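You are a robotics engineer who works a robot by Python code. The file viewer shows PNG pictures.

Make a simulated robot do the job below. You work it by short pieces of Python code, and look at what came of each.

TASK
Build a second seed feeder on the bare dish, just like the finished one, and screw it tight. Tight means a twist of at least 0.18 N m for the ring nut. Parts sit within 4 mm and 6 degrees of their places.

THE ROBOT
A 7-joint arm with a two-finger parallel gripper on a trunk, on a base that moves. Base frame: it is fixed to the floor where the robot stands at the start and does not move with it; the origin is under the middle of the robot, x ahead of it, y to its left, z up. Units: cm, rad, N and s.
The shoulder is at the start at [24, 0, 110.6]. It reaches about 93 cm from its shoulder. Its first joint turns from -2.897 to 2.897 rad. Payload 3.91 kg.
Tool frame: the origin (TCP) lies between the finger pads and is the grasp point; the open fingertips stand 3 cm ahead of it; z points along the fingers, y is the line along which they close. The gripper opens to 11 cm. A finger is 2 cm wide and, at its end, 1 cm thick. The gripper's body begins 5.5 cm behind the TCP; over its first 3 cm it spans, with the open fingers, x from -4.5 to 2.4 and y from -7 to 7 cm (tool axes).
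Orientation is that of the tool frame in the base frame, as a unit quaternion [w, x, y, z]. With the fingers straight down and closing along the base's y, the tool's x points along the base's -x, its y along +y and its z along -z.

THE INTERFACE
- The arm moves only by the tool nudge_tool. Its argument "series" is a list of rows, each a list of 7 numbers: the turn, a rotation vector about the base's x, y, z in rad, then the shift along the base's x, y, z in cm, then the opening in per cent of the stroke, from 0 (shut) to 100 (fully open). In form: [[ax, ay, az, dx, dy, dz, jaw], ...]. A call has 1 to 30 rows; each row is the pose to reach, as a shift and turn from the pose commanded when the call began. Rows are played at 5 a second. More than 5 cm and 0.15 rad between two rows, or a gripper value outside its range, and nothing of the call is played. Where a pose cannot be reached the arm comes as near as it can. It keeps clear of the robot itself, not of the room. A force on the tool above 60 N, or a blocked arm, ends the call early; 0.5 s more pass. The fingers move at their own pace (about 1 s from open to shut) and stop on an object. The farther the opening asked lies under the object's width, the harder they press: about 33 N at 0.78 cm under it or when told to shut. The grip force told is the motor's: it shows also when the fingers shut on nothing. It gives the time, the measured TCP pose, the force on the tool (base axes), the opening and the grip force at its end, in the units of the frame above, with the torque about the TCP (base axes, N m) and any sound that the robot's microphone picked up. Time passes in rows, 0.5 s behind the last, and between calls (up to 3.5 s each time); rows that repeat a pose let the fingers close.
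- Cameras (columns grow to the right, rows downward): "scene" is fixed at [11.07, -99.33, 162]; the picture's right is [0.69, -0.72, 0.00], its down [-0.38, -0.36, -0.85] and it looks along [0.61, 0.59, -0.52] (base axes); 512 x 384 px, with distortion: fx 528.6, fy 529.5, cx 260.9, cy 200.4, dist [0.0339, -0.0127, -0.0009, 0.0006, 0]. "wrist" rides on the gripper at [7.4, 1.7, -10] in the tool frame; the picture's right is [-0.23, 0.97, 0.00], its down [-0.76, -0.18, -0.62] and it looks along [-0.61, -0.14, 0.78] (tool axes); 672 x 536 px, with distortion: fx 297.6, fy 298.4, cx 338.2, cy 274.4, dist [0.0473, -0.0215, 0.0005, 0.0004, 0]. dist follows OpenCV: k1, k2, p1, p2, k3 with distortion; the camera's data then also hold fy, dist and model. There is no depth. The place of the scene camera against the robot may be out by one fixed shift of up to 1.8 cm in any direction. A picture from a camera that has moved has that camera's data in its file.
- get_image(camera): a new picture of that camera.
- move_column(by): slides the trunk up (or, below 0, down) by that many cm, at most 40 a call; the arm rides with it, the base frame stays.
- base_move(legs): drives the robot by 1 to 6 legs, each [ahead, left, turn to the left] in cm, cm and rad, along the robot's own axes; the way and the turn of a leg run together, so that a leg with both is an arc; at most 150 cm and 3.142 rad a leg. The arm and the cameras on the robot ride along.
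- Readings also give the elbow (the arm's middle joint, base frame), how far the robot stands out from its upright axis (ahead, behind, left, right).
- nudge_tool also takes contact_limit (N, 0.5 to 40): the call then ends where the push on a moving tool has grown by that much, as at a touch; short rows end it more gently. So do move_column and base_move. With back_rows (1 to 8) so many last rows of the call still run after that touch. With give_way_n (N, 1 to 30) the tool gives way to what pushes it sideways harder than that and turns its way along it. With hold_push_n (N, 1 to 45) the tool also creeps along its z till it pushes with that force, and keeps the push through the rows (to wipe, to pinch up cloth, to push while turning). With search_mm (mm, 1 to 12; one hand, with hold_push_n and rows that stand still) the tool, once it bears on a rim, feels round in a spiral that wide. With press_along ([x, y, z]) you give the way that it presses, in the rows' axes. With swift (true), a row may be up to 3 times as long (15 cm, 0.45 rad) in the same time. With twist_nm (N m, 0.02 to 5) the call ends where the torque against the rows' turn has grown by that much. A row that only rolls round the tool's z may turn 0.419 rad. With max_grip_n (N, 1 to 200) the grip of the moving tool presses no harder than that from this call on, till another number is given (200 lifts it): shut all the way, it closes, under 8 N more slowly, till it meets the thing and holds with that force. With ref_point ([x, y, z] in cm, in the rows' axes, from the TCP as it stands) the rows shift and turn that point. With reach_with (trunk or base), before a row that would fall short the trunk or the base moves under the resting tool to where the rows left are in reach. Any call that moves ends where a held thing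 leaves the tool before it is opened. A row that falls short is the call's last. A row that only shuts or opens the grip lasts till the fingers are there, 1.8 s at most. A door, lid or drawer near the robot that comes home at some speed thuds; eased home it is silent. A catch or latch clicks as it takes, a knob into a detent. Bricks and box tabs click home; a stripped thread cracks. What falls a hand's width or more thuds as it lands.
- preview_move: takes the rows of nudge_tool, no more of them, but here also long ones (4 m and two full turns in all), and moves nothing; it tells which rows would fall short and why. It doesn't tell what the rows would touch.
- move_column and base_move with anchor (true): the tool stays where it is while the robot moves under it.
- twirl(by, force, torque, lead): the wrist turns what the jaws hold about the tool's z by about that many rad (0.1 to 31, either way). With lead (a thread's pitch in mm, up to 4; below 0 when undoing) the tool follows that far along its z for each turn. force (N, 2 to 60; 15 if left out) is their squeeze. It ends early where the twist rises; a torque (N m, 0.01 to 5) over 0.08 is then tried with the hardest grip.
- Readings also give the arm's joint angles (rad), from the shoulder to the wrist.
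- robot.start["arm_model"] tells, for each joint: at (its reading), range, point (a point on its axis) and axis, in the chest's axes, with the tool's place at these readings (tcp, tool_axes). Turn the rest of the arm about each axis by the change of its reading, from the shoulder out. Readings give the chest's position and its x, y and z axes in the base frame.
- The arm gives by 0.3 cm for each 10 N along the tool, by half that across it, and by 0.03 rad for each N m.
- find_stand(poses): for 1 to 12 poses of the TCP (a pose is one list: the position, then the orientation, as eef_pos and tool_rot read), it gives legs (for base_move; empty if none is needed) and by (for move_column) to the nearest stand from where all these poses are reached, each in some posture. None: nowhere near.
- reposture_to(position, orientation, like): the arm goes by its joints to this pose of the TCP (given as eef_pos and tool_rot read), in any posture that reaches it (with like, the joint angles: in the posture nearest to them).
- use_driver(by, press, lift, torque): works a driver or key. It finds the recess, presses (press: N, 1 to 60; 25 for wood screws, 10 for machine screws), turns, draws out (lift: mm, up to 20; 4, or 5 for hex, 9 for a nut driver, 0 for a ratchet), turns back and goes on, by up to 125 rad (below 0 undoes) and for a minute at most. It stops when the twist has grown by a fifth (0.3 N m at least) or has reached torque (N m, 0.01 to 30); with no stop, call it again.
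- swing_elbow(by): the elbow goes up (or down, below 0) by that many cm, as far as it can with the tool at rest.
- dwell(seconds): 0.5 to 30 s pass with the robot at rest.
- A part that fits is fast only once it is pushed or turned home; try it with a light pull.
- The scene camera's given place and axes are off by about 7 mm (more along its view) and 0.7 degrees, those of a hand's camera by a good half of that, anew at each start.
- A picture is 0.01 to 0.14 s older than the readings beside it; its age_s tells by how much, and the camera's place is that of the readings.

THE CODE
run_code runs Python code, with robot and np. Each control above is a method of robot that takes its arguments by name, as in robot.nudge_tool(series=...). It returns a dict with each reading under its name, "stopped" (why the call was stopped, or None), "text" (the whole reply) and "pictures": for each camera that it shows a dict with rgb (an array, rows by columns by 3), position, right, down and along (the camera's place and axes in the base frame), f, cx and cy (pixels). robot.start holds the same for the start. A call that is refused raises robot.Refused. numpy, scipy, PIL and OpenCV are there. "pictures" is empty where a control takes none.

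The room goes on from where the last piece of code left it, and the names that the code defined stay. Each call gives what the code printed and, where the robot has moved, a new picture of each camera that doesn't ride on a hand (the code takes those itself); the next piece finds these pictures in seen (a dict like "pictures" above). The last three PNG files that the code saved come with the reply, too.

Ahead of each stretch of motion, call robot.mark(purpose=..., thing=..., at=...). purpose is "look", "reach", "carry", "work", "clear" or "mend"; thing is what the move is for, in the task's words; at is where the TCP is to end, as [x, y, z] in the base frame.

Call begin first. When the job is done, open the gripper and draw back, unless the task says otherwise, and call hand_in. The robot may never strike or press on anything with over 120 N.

Request:
begin()

```text
The code runs in /workdir/runs/start0.
clock: 0.0
eef_pos: [55.5, 1.77, 109.9]
tool_rot: [-0.001, 0.0, 1.0, 0.0]
contact_force: [0.7, -0.5, 0.4]
moment: [-0.01, 0.01, 0.01]
width: 10.98
grasp_force: 0.2
joint angles: [-1.243, 1.799, 1.054, 2.255, 1.056, 1.803, 2.007]
elbow: [38.08, 31.73, 120.35]
trunk travel left (down, up): [-62.1, 6.1]
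robot x, y, heading: [-0.25, 0.16, -0.002]
stands out: [60.4, 34.0, 38.3, 34.0]
chest position: [14.02, 0.07, 110.62]
chest axes: [[1.0, 0.0, 0.0], [0.0, 1.0, 0.0], [0.0, 0.0, 1.0]]
at 0 s; pictures: scene
```

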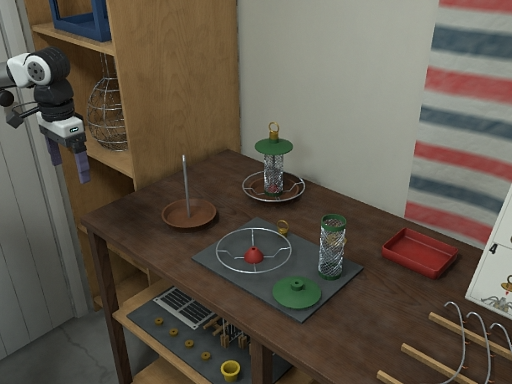

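```python
import cv2, json
from PIL import Image
print(robot.start.keys())
print(robot.start['arm_model'])
s=robot.get_image(camera='scene'); w=robot.get_image(camera='wrist')
print(s['text']); print(w['text'])
S0=s['pictures']['scene']; W0=w['pictures']['wrist']
for p in (S0,W0): print({k:v for k,v in p.items() if k!='rgb'})
def crop(p,x0,y0,x1,y1,k,name):
    im=p['rgb'] if isinstance(p,dict) else p
    c=cv2.resize(np.ascontiguousarray(im[y0:y1,x0:x1]),None,fx=k,fy=k,interpolation=cv2.INTER_CUBIC)
    Image.fromarray(c).save(name); return c
crop(S0,150,110,380,330,5,'a.png')
crop(S0,230,110,320,210,10,'b.png')
Image.fromarray(W0['rgb']).save('w.png')
```

```text
dict_keys(['stopped', 'text', 'clock', 'eef_pos', 'tool_rot', 'contact_force', 'moment', 'width', 'grasp_force', 'joint angles', 'elbow', 'trunk travel left (down, up)', 'robot x, y, heading', 'stands out', 'chest position', 'chest axes', 'pictures', 'arm_model'])
{'at': [-1.24233, 1.79856, 1.05418, 2.25409, 1.05645, 1.80327, 2.00765], 'range': [[-2.86234, 2.86234], [-1.15192, 2.16421], [-2.56563, 2.56563], [0.03491, 2.56563], [-2.86234, 2.86234], [-2.00713, 2.00713], [-3.00197, 3.00197]], 'point': [[10.0, 0.0, 10.0], [10.0, 0.0, 0.0], [13.39, 9.96, 2.44], [24.09, 31.83, 9.83], [31.45, 23.34, 14.17], [41.53, 1.76, 19.81], [41.53, 1.76, 12.81]], 'axis': [[0.0, 0.0, -1.0], [0.9465, -0.3226, 0.0], [0.3143, 0.9221, 0.2258], [0.5308, 0.0265, -0.8471], [0.4119, -0.8816, 0.2305], [0.906, 0.4233, 0.0002], [0.0002, 0.0, -1.0]], 'slides': [False, False, False, False, False, False, False], 'tcp': [41.54, 1.76, -0.69], 'tool_axes': [[-1.0, -0.0002, -0.0002], [-0.0002, 1.0, 0.0], [0.0002, 0.0, -1.0]]}
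taken
taken
{'position': array([ 11.07, -99.33, 162.  ]), 'right': array([ 0.6931, -0.7208,  0.    ]), 'down': array([-0.3761, -0.3616, -0.8531]), 'along': array([ 0.6149,  0.5913, -0.5217]), 'f': 528.6, 'cx': 260.9, 'cy': 200.4, 'fy': 529.5, 'dist': array([ 0.0339, -0.0127, -0.0009,  0.0006,  0.    ]), 'model': 'radial', 'age_s': 0.097}
{'position': array([ 48.18,   3.46, 119.89]), 'right': array([0.2271, 0.9739, 0.0015]), 'down': array([ 0.7613, -0.1785,  0.6233]), 'along': array([ 0.6073, -0.1405, -0.782 ]), 'f': 297.6, 'cx': 338.2, 'cy': 274.4, 'fy': 298.4, 'dist': array([ 0.0473, -0.0215,  0.0005,  0.0004,  0.    ]), 'model': 'radial', 'age_s': 0.107}
at 0 s; pictures: a.png, b.png, w.png
```

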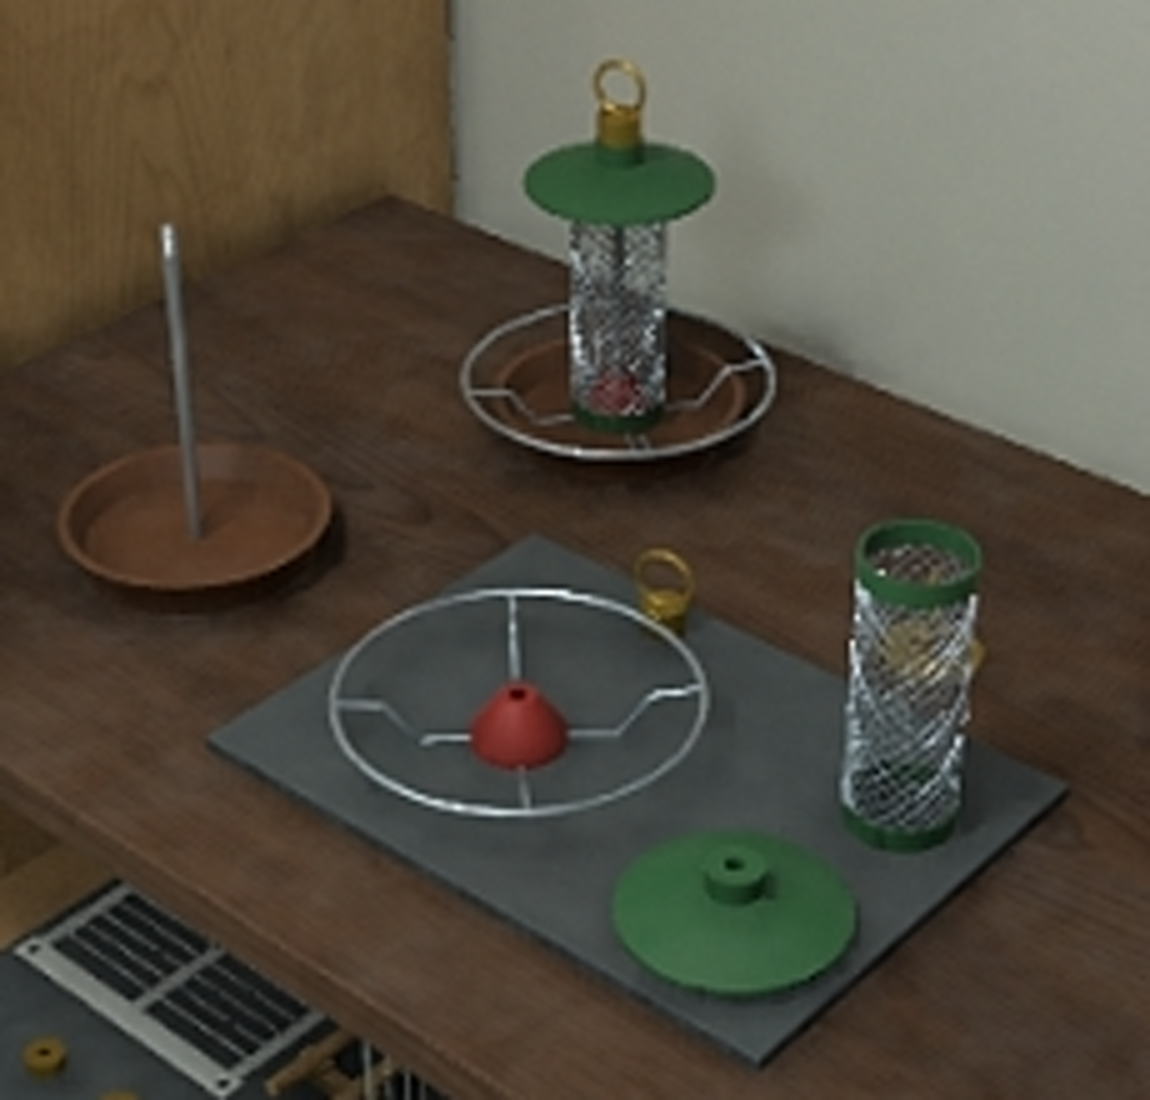

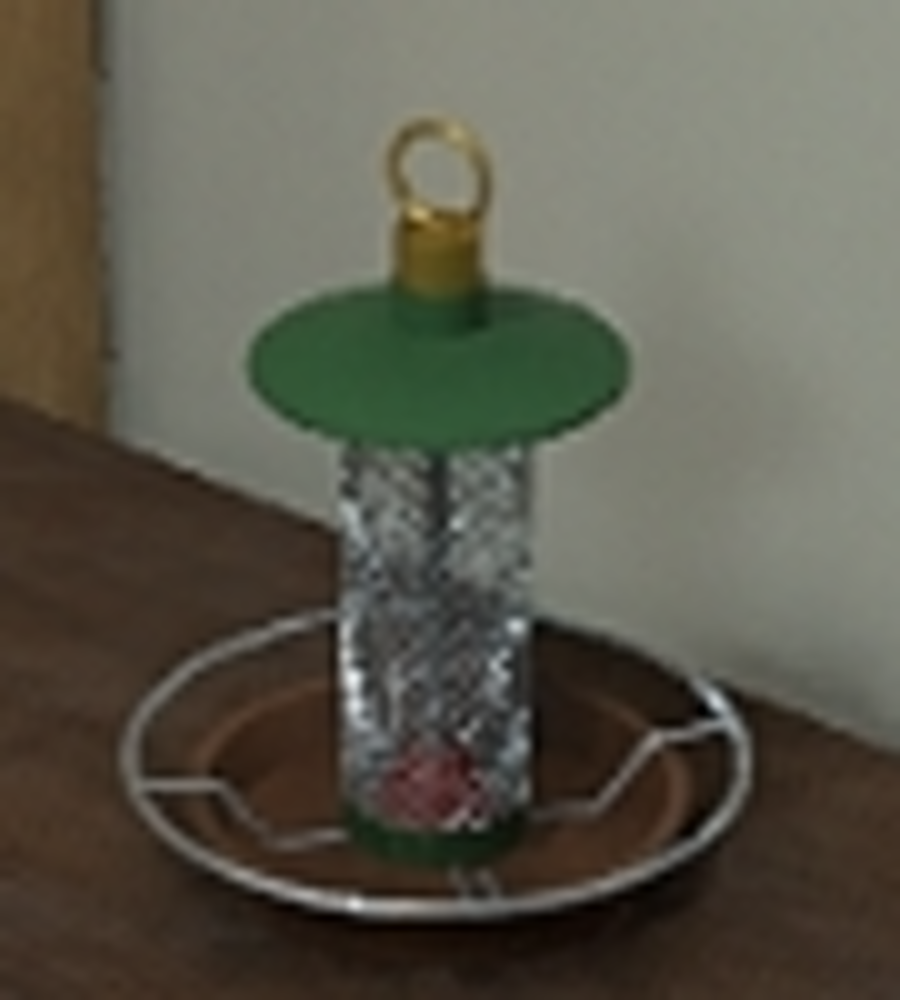

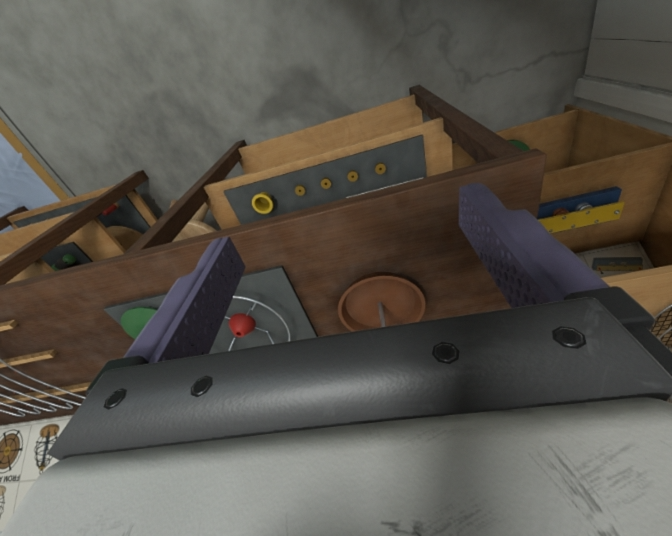

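```python
from scipy.spatial.transform import Rotation as Rot
def Kof(p): return np.array([[p['f'],0,p['cx']],[0,p['fy'],p['cy']],[0,0,1.]])
def Rof(p): return np.array([p['right'],p['down'],p['along']],float)
def ray(p,u,v):
    q=cv2.undistortPoints(np.array([[[u,v]]],float),Kof(p),np.array(p['dist'],float))[0,0]
    d=Rof(p).T@np.array([q[0],q[1],1]); return np.array(p['position'],float),d/np.linalg.norm(d)
def onz(p,u,v,z):
    o,d=ray(p,u,v); return o+d*(z-o[2])/d[2]
def proj(p,X):
    X=np.atleast_2d(np.array(X,float)); Xc=(X-np.array(p['position']))@Rof(p).T
    return cv2.projectPoints(Xc,np.zeros(3),np.zeros(3),Kof(p),np.array(p['dist'],float))[0][:,0]
def tri(obs):
    A=np.zeros((3,3));b=np.zeros(3);rs=[ray(*o) for o in obs]
    for o,d in rs:
        M=np.eye(3)-np.outer(d,d);A+=M;b+=M@o
    X=np.linalg.solve(A,b)
    return X,[np.linalg.norm((np.eye(3)-np.outer(d,d))@(X-o)) for o,d in rs]
def avg(cam,n=8):
    ps=[robot.get_image(camera=cam)['pictures'][cam] for i in range(n)]
    p=dict(ps[-1]); p['rgb']=np.clip(np.mean([q['rgb'].astype(float) for q in ps],0),0,255).round().astype(np.uint8); return p
S0=avg('scene');W0=avg('wrist')
np.set_printoptions(precision=3,suppress=True)
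crop(S0,300,200,370,290,12,'a.png')
crop(W0,100,250,440,370,4,'b.png')
crop(S0,380,170,512,384,5,'c.png')
print(robot.get_image(camera='scene').keys())
```

```text
dict_keys(['stopped', 'text', 'taken', 'pictures'])
at 0 s; pictures: a.png, b.png, c.png
```

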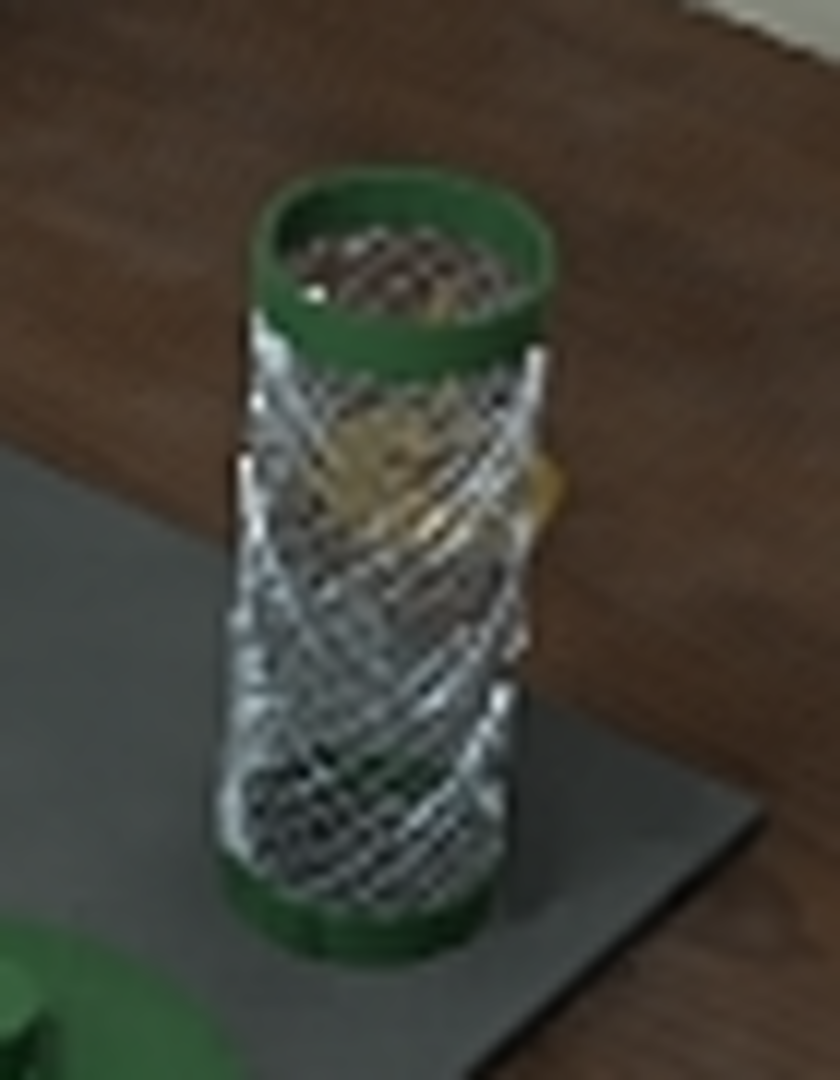

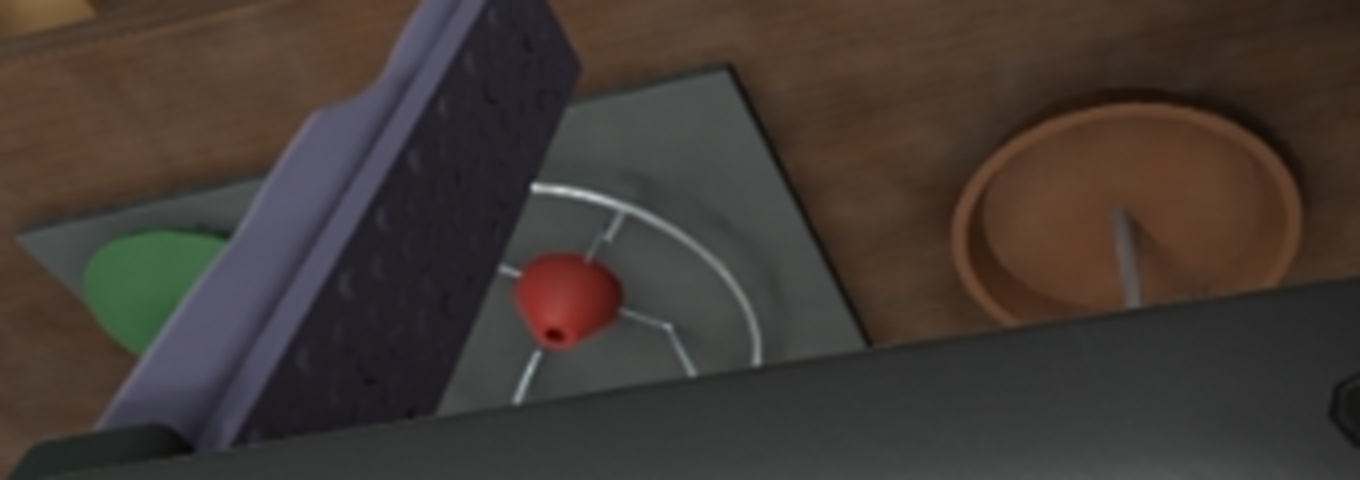

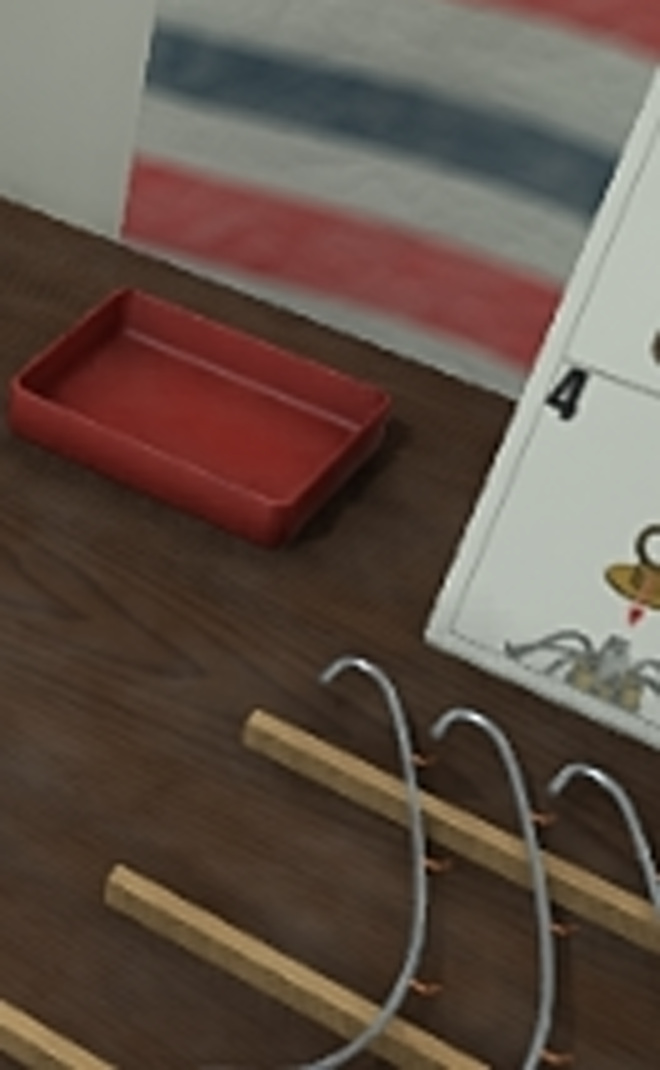

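```python
def px(x0,y0,k): return lambda X,Y:(x0+(X+.5)/k-.5,y0+(Y+.5)/k-.5)
a=px(150,110,5); b=px(100,250,4)
for n,sa,wb in [('cone top',(517,693),(555,335)),('rod base',(195,535),(1120,213)),('mat c1',(207,738),(726,68)),('mat c2',(760,1060),(17,238))]:
    print(n,tri([(S0,*a(*sa)),(W0,*b(*wb))]))
print('table corner',tri([(S0,80,218),(W0,545,154)]))
```

```text
cone top (array([ 86.133, -24.386,  83.167]), [np.float64(0.048205935717589986), np.float64(0.04820593571757575)])
rod base (array([87.239,  2.238, 80.097]), [np.float64(0.09047798660488837), np.float64(0.09047798660488401)])
mat c1 (array([ 75.547, -12.704,  79.939]), [np.float64(0.12419612975942892), np.float64(0.1241961297593923)])
mat c2 (array([ 77.342, -47.62 ,  80.137]), [np.float64(0.17611233649032348), np.float64(0.17611233649030464)])
table corner (array([67.529, 28.207, 76.973]), [np.float64(0.0969437234236374), np.float64(0.09694372342362445)])
at 0 s; pictures: none, as the robot has not moved
```

```python
zm=79.8
for n,p,z in [('mat c3',(1068,790),zm),('mat c4',(535,535),zm),('nut base',(663,625),zm),('tube base',(900,820),zm),('lid c',(735,912),zm+1),('lid hole',(733,865),zm+3.5),('lidL',(613,912),zm+1),('lidR',(858,912),zm+1),('tubeL',(842,815),zm),('tubeR',(960,815),zm),('ringL',(332,700),zm+3),('ringR',(708,700),zm+3),('coneL',(470,738),zm),('coneR',(568,738),zm),('dishL',(58,518),82),('dishR',(333,510),82),('fin base',(617,412),80.1),('yellow',(930,660),79.3),('table far',(392,197),79.3),('wall',(1150,495),79.3)]:
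    print(n,onz(S0,*a(*p),z))
def height(p,u,v,xy):
    o,d=ray(p,u,v); t=np.dot(np.array(xy)-o[:2],d[:2])/np.dot(d[:2],d[:2]); return o+t*d
print('rod top',height(S0,*a(167,226),[87.24,2.24]))
tb=onz(S0,*a(900,820),zm)
print('tube top',height(S0,*a(918,553),tb[:2]))
nb=onz(S0,*a(663,625),zm)
print('nut top',height(S0,*a(663,548),nb[:2]),height(S0,*a(663,600),nb[:2]))
fb=onz(S0,*a(617,412),80.1)
for q in [(620,60),(620,108),(620,142),(620,183),(617,375)]: print(height(S0,*a(*q),fb[:2]))
crop(S0,265,210,305,245,24,'a.png')
crop(S0,265,265,330,320,16,'b.png')
crop(S0,210,220,300,280,12,'c.png')
```

```text
mat c3 [102.575 -46.309  79.8  ]
mat c4 [100.765 -11.383  79.8  ]
nut base [ 99.217 -22.53   79.8  ]
tube base [ 94.99  -41.774  79.8  ]
lid c [ 83.469 -41.064  80.8  ]
lid hole [ 83.601 -40.718  83.3  ]
lidL [ 79.587 -37.035  80.8  ]
lidR [ 87.382 -45.121  80.8  ]
tubeL [ 93.334 -39.511  79.8  ]
tubeR [ 97.319 -43.641  79.8  ]
ringL [ 79.745 -17.763  82.8  ]
ringR [ 92.737 -31.272  82.8  ]
coneL [ 85.049 -22.103  79.8  ]
coneR [ 88.493 -25.685  79.8  ]
dishL [81.165  6.641 82.   ]
dishR [92.343 -3.789 82.   ]
fin base [113.69   -5.766  80.1  ]
yellow [107.195 -34.437  79.3  ]
table far [125.671  27.133  79.3  ]
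wall [129.246 -33.753  79.3  ]
rod top [87.137  2.317 99.449]
tube top [ 94.864 -41.591  95.309]
nut top [ 99.149 -22.452  84.762] [ 99.195 -22.504  81.431]
[113.616  -5.685 103.093]
[113.641  -5.713 100.165]
[113.66   -5.733  98.054]
[113.682  -5.758  95.466]
[113.669  -5.743  82.692]
at 0 s; pictures: a.png, b.png, c.png
```

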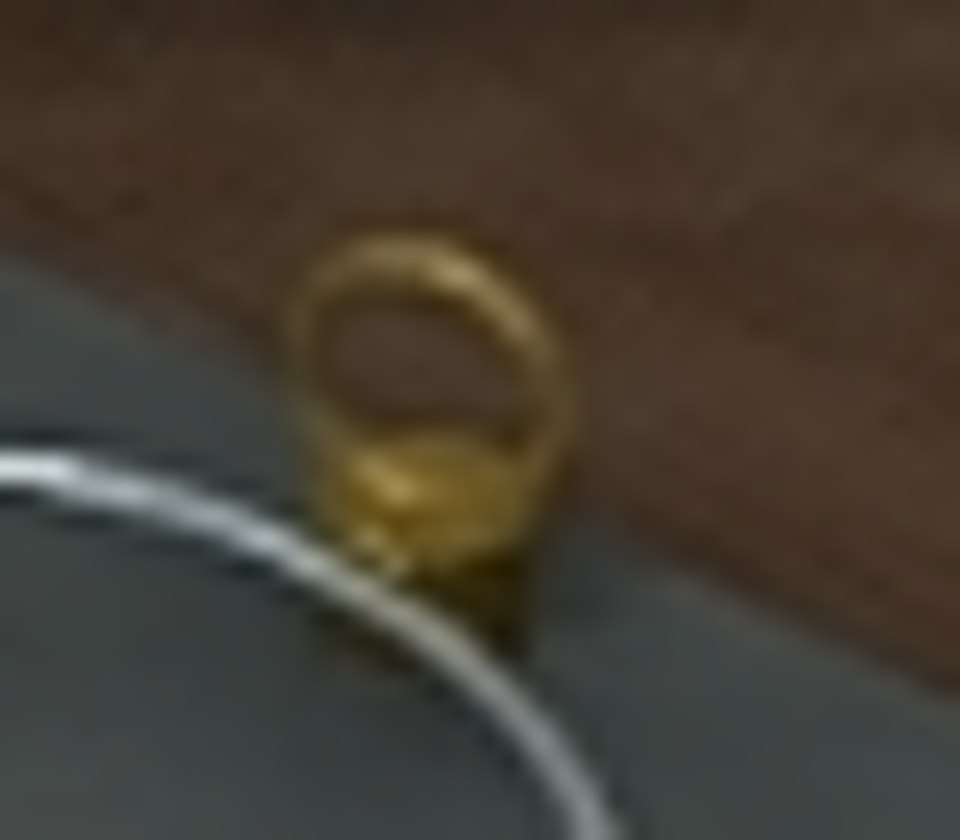

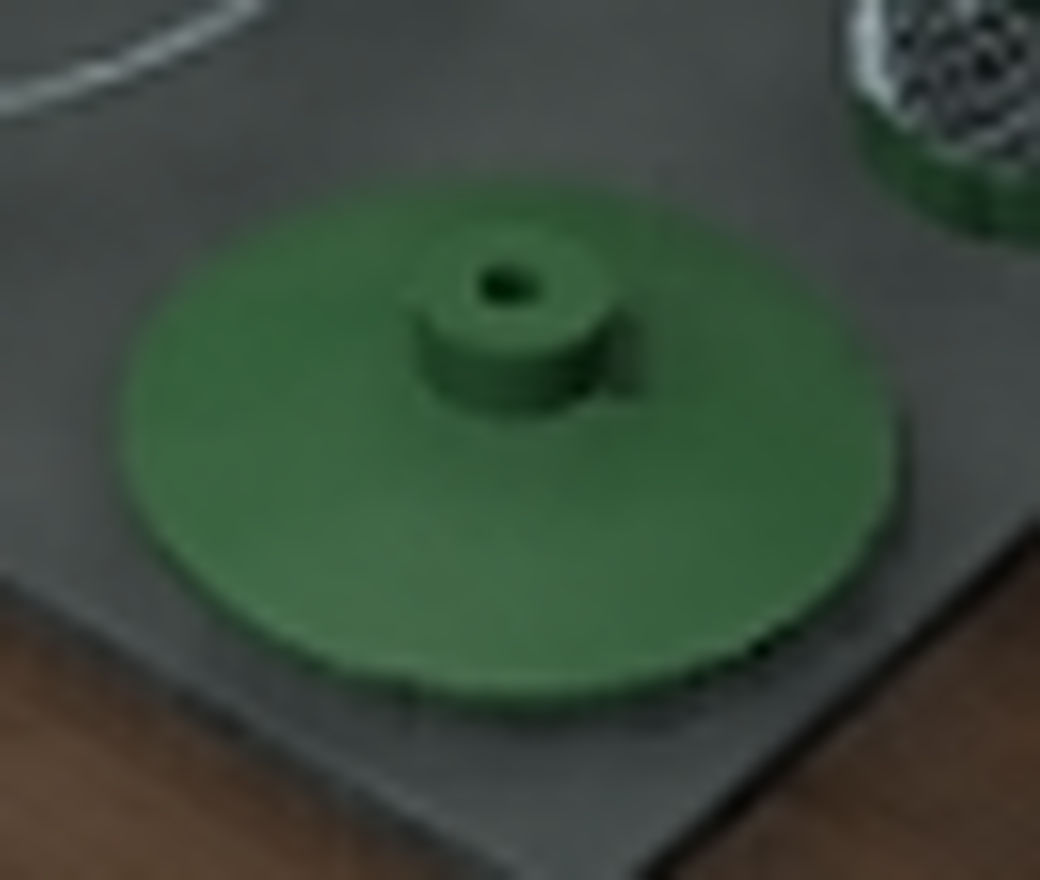

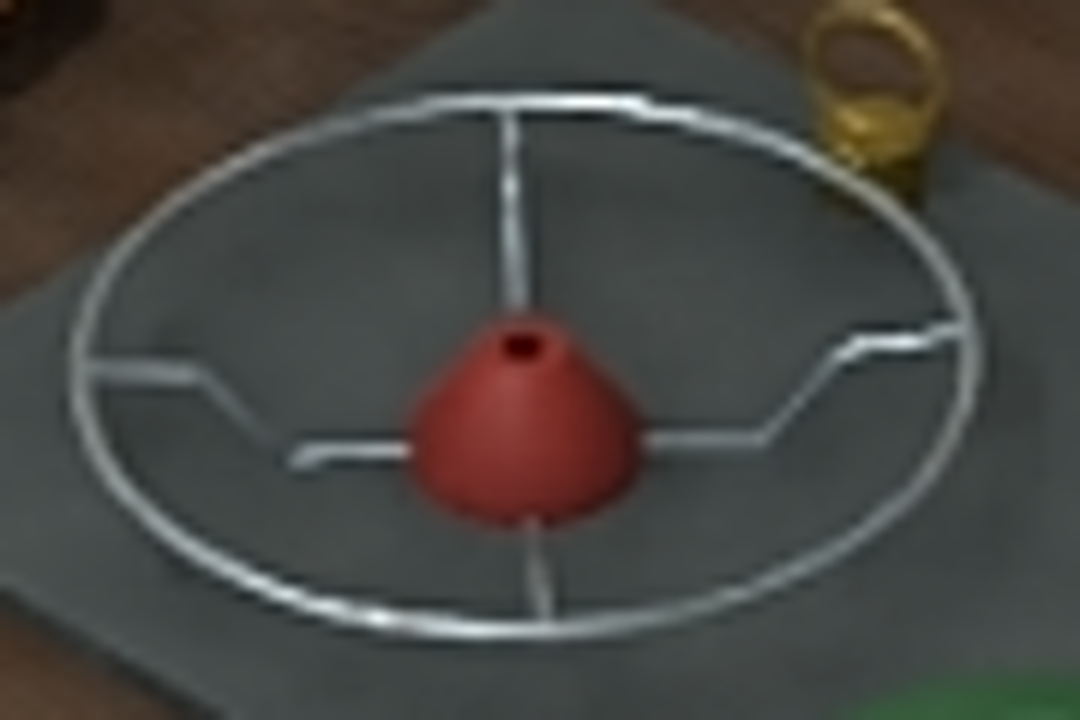

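```python
c=crop(S0,0,30,120,200,6,'a.png')
T=np.array(robot.start['eef_pos']); 
def Rq(q): return Rot.from_quat([q[1],q[2],q[3],q[0]]).as_matrix()
def qR(R): 
    q=Rot.from_matrix(R).as_quat(); return [q[3],q[0],q[1],q[2]]
R0=Rq(robot.start['tool_rot'])
for t in [(7.4,1.7,-10),(0,5.5,3),(0,-5.5,3),(-4.5,-7,-5.5),(2.4,-7,-5.5),(2.4,7,-5.5),(0,0,-20.5)]:
    u=proj(S0,T+R0@np.array(t))[0]; cv2.circle(c,(int((u[0]+.5)*6),int((u[1]-30+.5)*6)),4,(255,0,0),-1)
Image.fromarray(c).save('a.png')
Rdown=np.diag([-1.,1,-1])
def Rtool(yaw=0,tilt=0): # tilt>0: fingers point ahead
    return Rot.from_euler('z',yaw,degrees=True).as_matrix()@Rot.from_euler('y',-tilt,degrees=True).as_matrix()@Rdown
print(Rtool(0,40))
poses=[[84.8,-24.3,82.5]+qR(Rtool(0,40)),[85.7,2.2,103]+qR(Rtool(0,40)),[85.7,2.2,82.5]+qR(Rtool(0,40)),[95,-41.7,95]+qR(Rtool()),[87.2,2.2,117]+qR(Rtool()),[83.5,-41,85]+qR(Rtool()),[99.2,-22.5,83]+qR(Rtool()),[87.2,2.2,101]+qR(Rtool())]
print(robot.find_stand(poses=[[float(x) for x in p] for p in poses])['text'])
cc=px(210,220,12)
for q in [(85,370),(965,330),(510,105),(545,628)]:
    P=onz(S0,*cc(*q),82.6); print(P, np.degrees(np.arctan2(P[1]+24.3,P[0]-86.3)))
bb=px(230,110,10)
P1=onz(S0,*bb(135,785),82.9);P2=onz(S0,*bb(735,722),82.9);print(P1,P2,np.degrees(np.arctan2(*(P2-P1)[[1,0]])))
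```

```text
[[-0.766  0.     0.643]
 [ 0.     1.     0.   ]
 [-0.643  0.    -0.766]]
legs: [[22.5, -15.0, 0.0]]
by: 0.0
[ 79.811 -17.908  82.6  ] 135.4347806933125
[ 93.534 -30.172  82.6  ] -39.070320123903144
[ 92.828 -17.451  82.6  ] 46.37306717366732
[ 80.436 -30.68   82.6  ] -132.5881152264384
[105.691  -0.957  82.9  ] [121.012 -11.396  82.9  ] -34.268578435016884
at 0 s; pictures: scene, a.png
```

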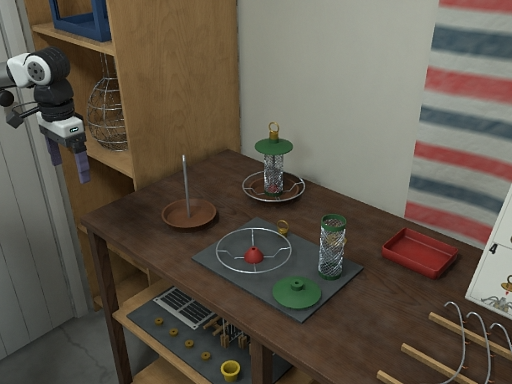

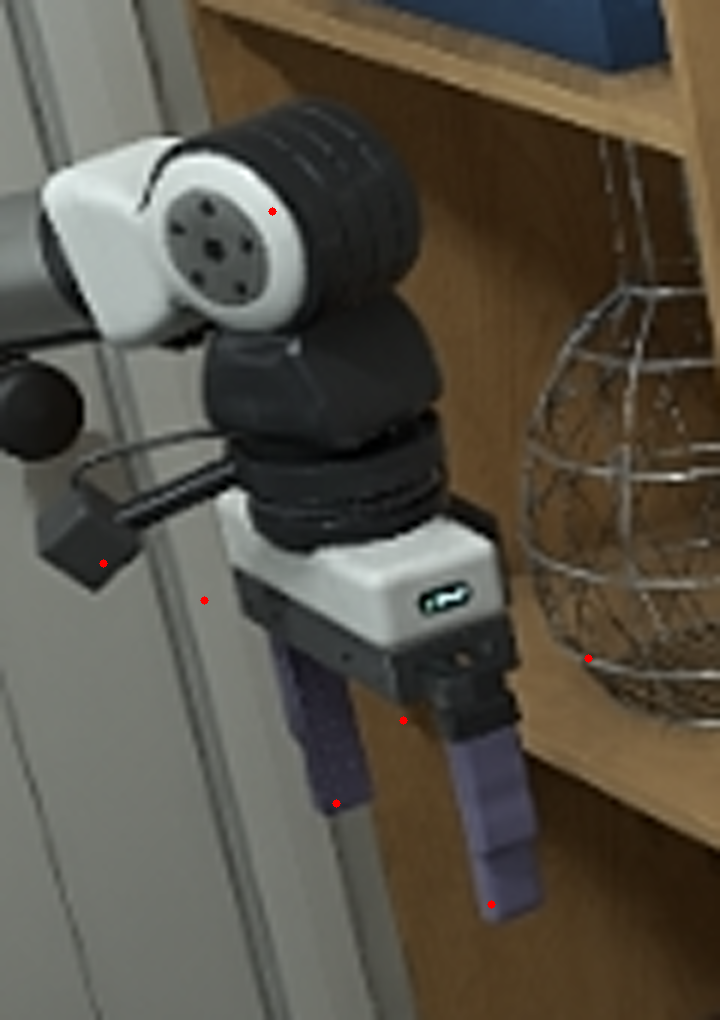

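```python
robot.mark(purpose='reach',thing='perch ring with cone',at=[77,-13.2,109.9])
r=robot.base_move(legs=[[21.5,-15,0]]); print(r['text'])
LOG=[dict(r=robot.start,S=S0,W=W0)]
def snap(r):
    S=avg('scene');W=avg('wrist');LOG.append(dict(r=r,S=S,W=W));print('snap',len(LOG)-1);return S,W
S1,W1=snap(r)
crop(W1,0,0,672,400,2,'w.png')
```

```text
clock: 2.2
eef_pos: [77.56, -12.85, 109.86]
tool_rot: [-0.001, 0.001, 1.0, 0.0]
contact_force: [-0.1, -0.1, -0.1]
moment: [-0.02, 0.01, 0.01]
width: 10.98
grasp_force: 0.2
joint angles: [-1.243, 1.799, 1.054, 2.255, 1.056, 1.803, 2.007]
elbow: [60.23, 17.01, 120.4]
trunk travel left (down, up): [-62.1, 6.1]
robot x, y, heading: [21.92, -14.56, -0.003]
stands out: [60.4, 34.0, 38.3, 34.0]
chest position: [36.01, -14.51, 110.65]
chest axes: [[1.0, -0.002, -0.0002], [0.002, 1.0, 0.0002], [0.0002, -0.0002, 1.0]]
snap 1
at 2 s; pictures: scene, w.png
```

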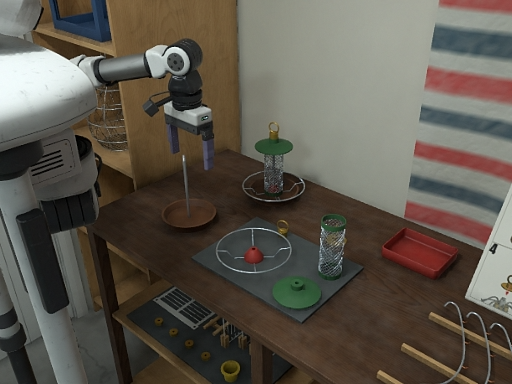

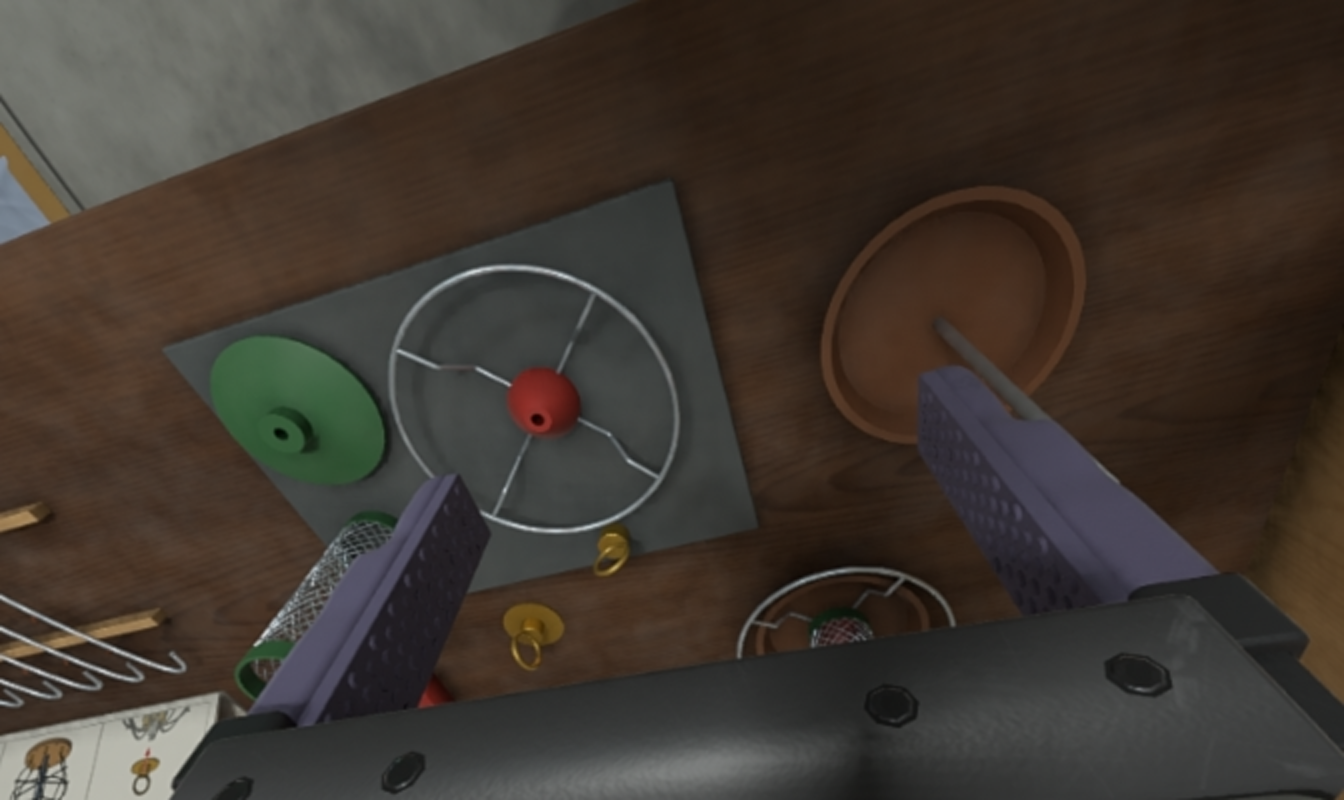

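```python
cur=dict(r=r,jaw=100.)
def pose(r=None):
    r=r or cur['r']; return np.array(r['eef_pos'],float),Rq(r['tool_rot'])
def path(pts,R1=None,jaw=None,step=3.0,astep=0.11,ease=True,rfrac=(0,1),jfrac=(0,1),p0=None,blend=0):
    """rows along a polyline (corners blended), turning and opening on the way"""
    P0,Ra=pose()
    if p0 is not None: P0=np.array(p0,float)
    P=[P0]+[np.array(p,float) for p in pts]
    Q=[P[0]]
    for i in range(1,len(P)-1):
        bl=blend[i-1] if hasattr(blend,'__len__') else blend
        l0=np.linalg.norm(P[i]-P[i-1]);l1=np.linalg.norm(P[i+1]-P[i])
        A=P[i]+(P[i-1]-P[i])/l0*min(bl,l0*(1 if i==1 else .5));B=P[i]+(P[i+1]-P[i])/l1*min(bl,l1*(1 if i==len(P)-2 else .5))
        for t in np.linspace(0,1,12): Q.append((1-t)**2*A+2*t*(1-t)*P[i]+t*t*B)
    Q.append(P[-1]);Q=np.array(Q)
    L=np.r_[0,np.cumsum(np.linalg.norm(np.diff(Q,axis=0),axis=1)+1e-9)]
    rv=np.zeros(3) if R1 is None else Rot.from_matrix(R1@Ra.T).as_rotvec()
    k=1.3 if ease else 1
    n=int(max(1,np.ceil(k*L[-1]/step),np.ceil(k*np.linalg.norm(rv)/astep/(rfrac[1]-rfrac[0]))))
    j0=cur['jaw'];j1=j0 if jaw is None else jaw
    rows=[]
    for i in range(1,n+1):
        t=i/n
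        if ease: t=0.4*t+0.6*(3*t*t-2*t**3)
        p=np.array([np.interp(t*L[-1],L,Q[:,c]) for c in range(3)])
        tr=np.clip((t-rfrac[0])/(rfrac[1]-rfrac[0]),0,1);tj=np.clip((t-jfrac[0])/(jfrac[1]-jfrac[0]),0,1)
        rows.append([float(x) for x in [*(rv*tr),*(p-P0),j0+(j1-j0)*tj]])
    return rows
def go(rows,**kw):
    r=robot.nudge_tool(series=rows,**kw);cur['r']=r;cur['jaw']=rows[-1][6]
    print('\n'.join(l for l in r['text'].split('\n') if not l.startswith(('chest','stands','robot x','trunk'))));return r
print(robot.preview_move(series=path([[77.5,-21,97],[84.8,-24.3,82.8]],Rtool(0,40),65))['text'])
robot.mark(purpose='reach',thing='perch ring with cone',at=[78,-21,97])
r=go(path([[78,-21,97]],Rtool(0,28),72))
S2,W2=snap(r)
crop(W2,0,0,672,400,2,'w.png')
```

```text
would fall short: row 7, 8, 9, 10, 11, 12 (row 7: joint 4 at its end (1 is at the shoulder); short by 2.4 cm and 0.052 rad; another posture of the arm reaches the last pose; with reach_with the robot looks for a place from which the rows are in reach)
clock: 3.6
eef_pos: [78.18, -18.86, 101.0]
tool_rot: [0.172, -0.001, 0.985, 0.0]
contact_force: [-0.2, 0.4, -0.2]
moment: [-0.03, 0.0, 0.01]
width: 8.62
grasp_force: 0.0
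joint angles: [-1.194, 1.84, 1.262, 2.564, 1.513, 1.457, 1.709]
elbow: [61.81, 16.11, 121.23]
out of reach, approached as far as the arm can: row 5 (row 5: joint 4 at its end (1 is at the shoulder); short by 1.0 cm and 0.035 rad)
joints allow a turn about the tool's z of: [1.222, -4.712]
snap 2
at 4 s; pictures: scene, w.png
```

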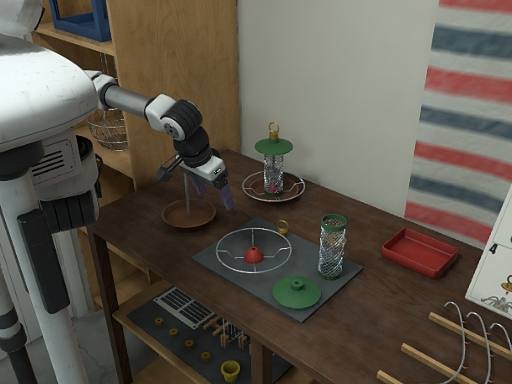

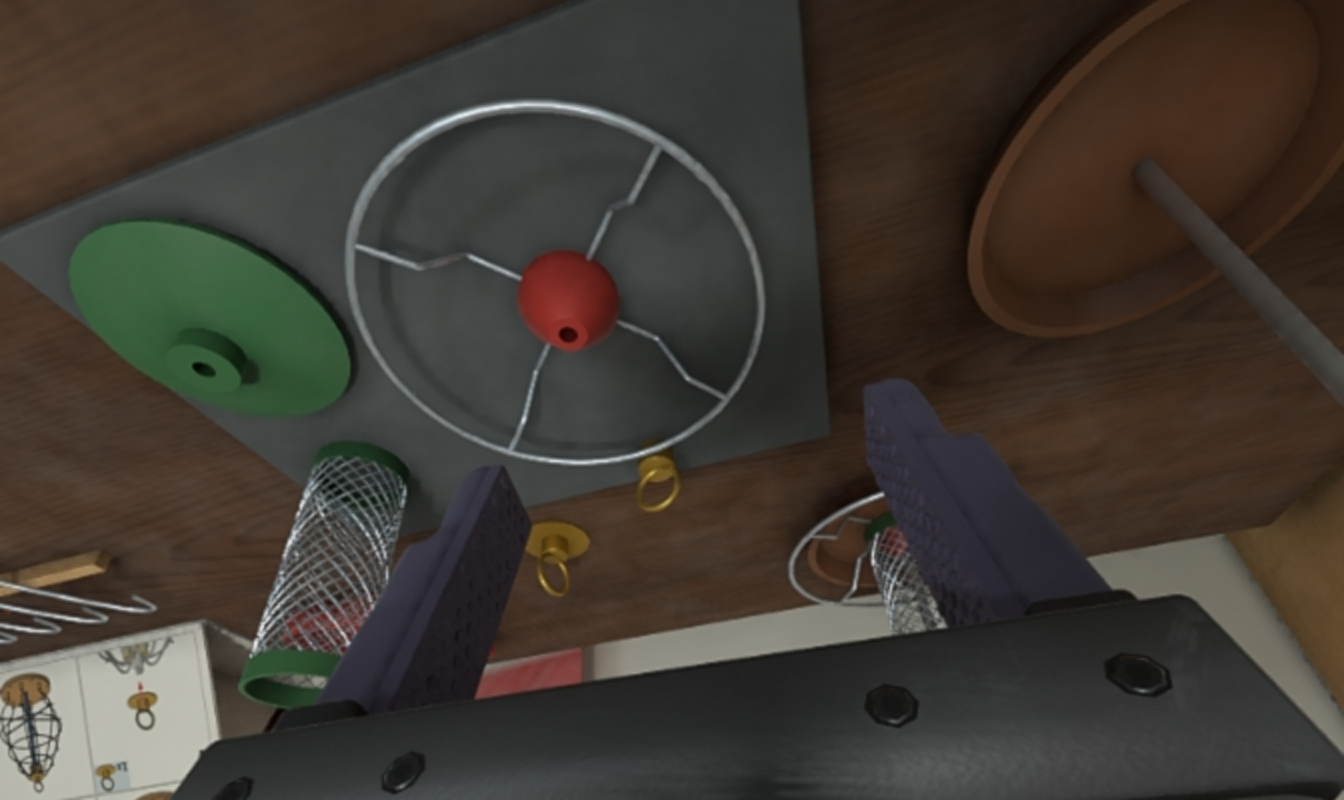

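```python
def sheet(items,name,half=15,k=10,cols=4):
    tiles=[]
    for p,u,v,*lab in items:
        M=np.array([[1/k,0,u-half+0.5/k],[0,1/k,v-half+0.5/k]])
        t=cv2.warpAffine(p['rgb'],M,(2*half*k,2*half*k),flags=cv2.INTER_CUBIC|cv2.WARP_INVERSE_MAP)
        t=np.clip(t.astype(float)*1.5,0,255).astype(np.uint8)
        c=half*k
        cv2.circle(t,(c,c),2,(0,255,255),-1)
        cv2.putText(t,f"{lab[0] if lab else ''} {u:.1f},{v:.1f}",(4,14),0,.45,(255,255,0),1); cv2.rectangle(t,(0,0),(2*c-1,2*c-1),(0,0,0),1)
        tiles.append(t)
    while len(tiles)%cols: tiles.append(np.zeros_like(tiles[0]))
    Image.fromarray(np.vstack([np.hstack(tiles[i:i+cols]) for i in range(0,len(tiles),cols)])).save(name)
h=px(0,0,2)
PT={'cone':{'S':a(517,693),0:b(555,335),1:h(537,420),2:h(568,334)},
'lid':{'S':a(733,865),1:h(281,434),2:h(203,369)},
'j1':{'S':cc(80,370),0:b(623,209),1:h(595,291),2:h(660,145)},
'j2':{'S':cc(510,103),1:h(660,478),2:h(728,400)},
'j3':{'S':cc(968,330),1:h(495,518),2:h(512,452)},
'j4':{'S':cc(545,630),1:h(396,349),2:h(353,245)},
'm1':{'S':a(207,738),0:b(726,68),1:h(671,183)},
'm2':{'S':a(760,1060),0:b(17,238),1:h(164,350)},
'm4':{'S':a(535,535),1:h(757,527),2:h(830,435)}}
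def pic(k): return S0 if k=='S' else LOG[k]['W']
it=[(pic(k),*uv,f'{n}/{k}') for n in PT for k,uv in PT[n].items()]
sheet(it[:16],'a.png');sheet(it[16:],'b.png')
c=crop(W2,110,210,220,360,7,'c.png');Image.fromarray(c[::-1,::-1]).save('c.png')
```

```text
at 4 s; pictures: a.png, b.png, c.png
```

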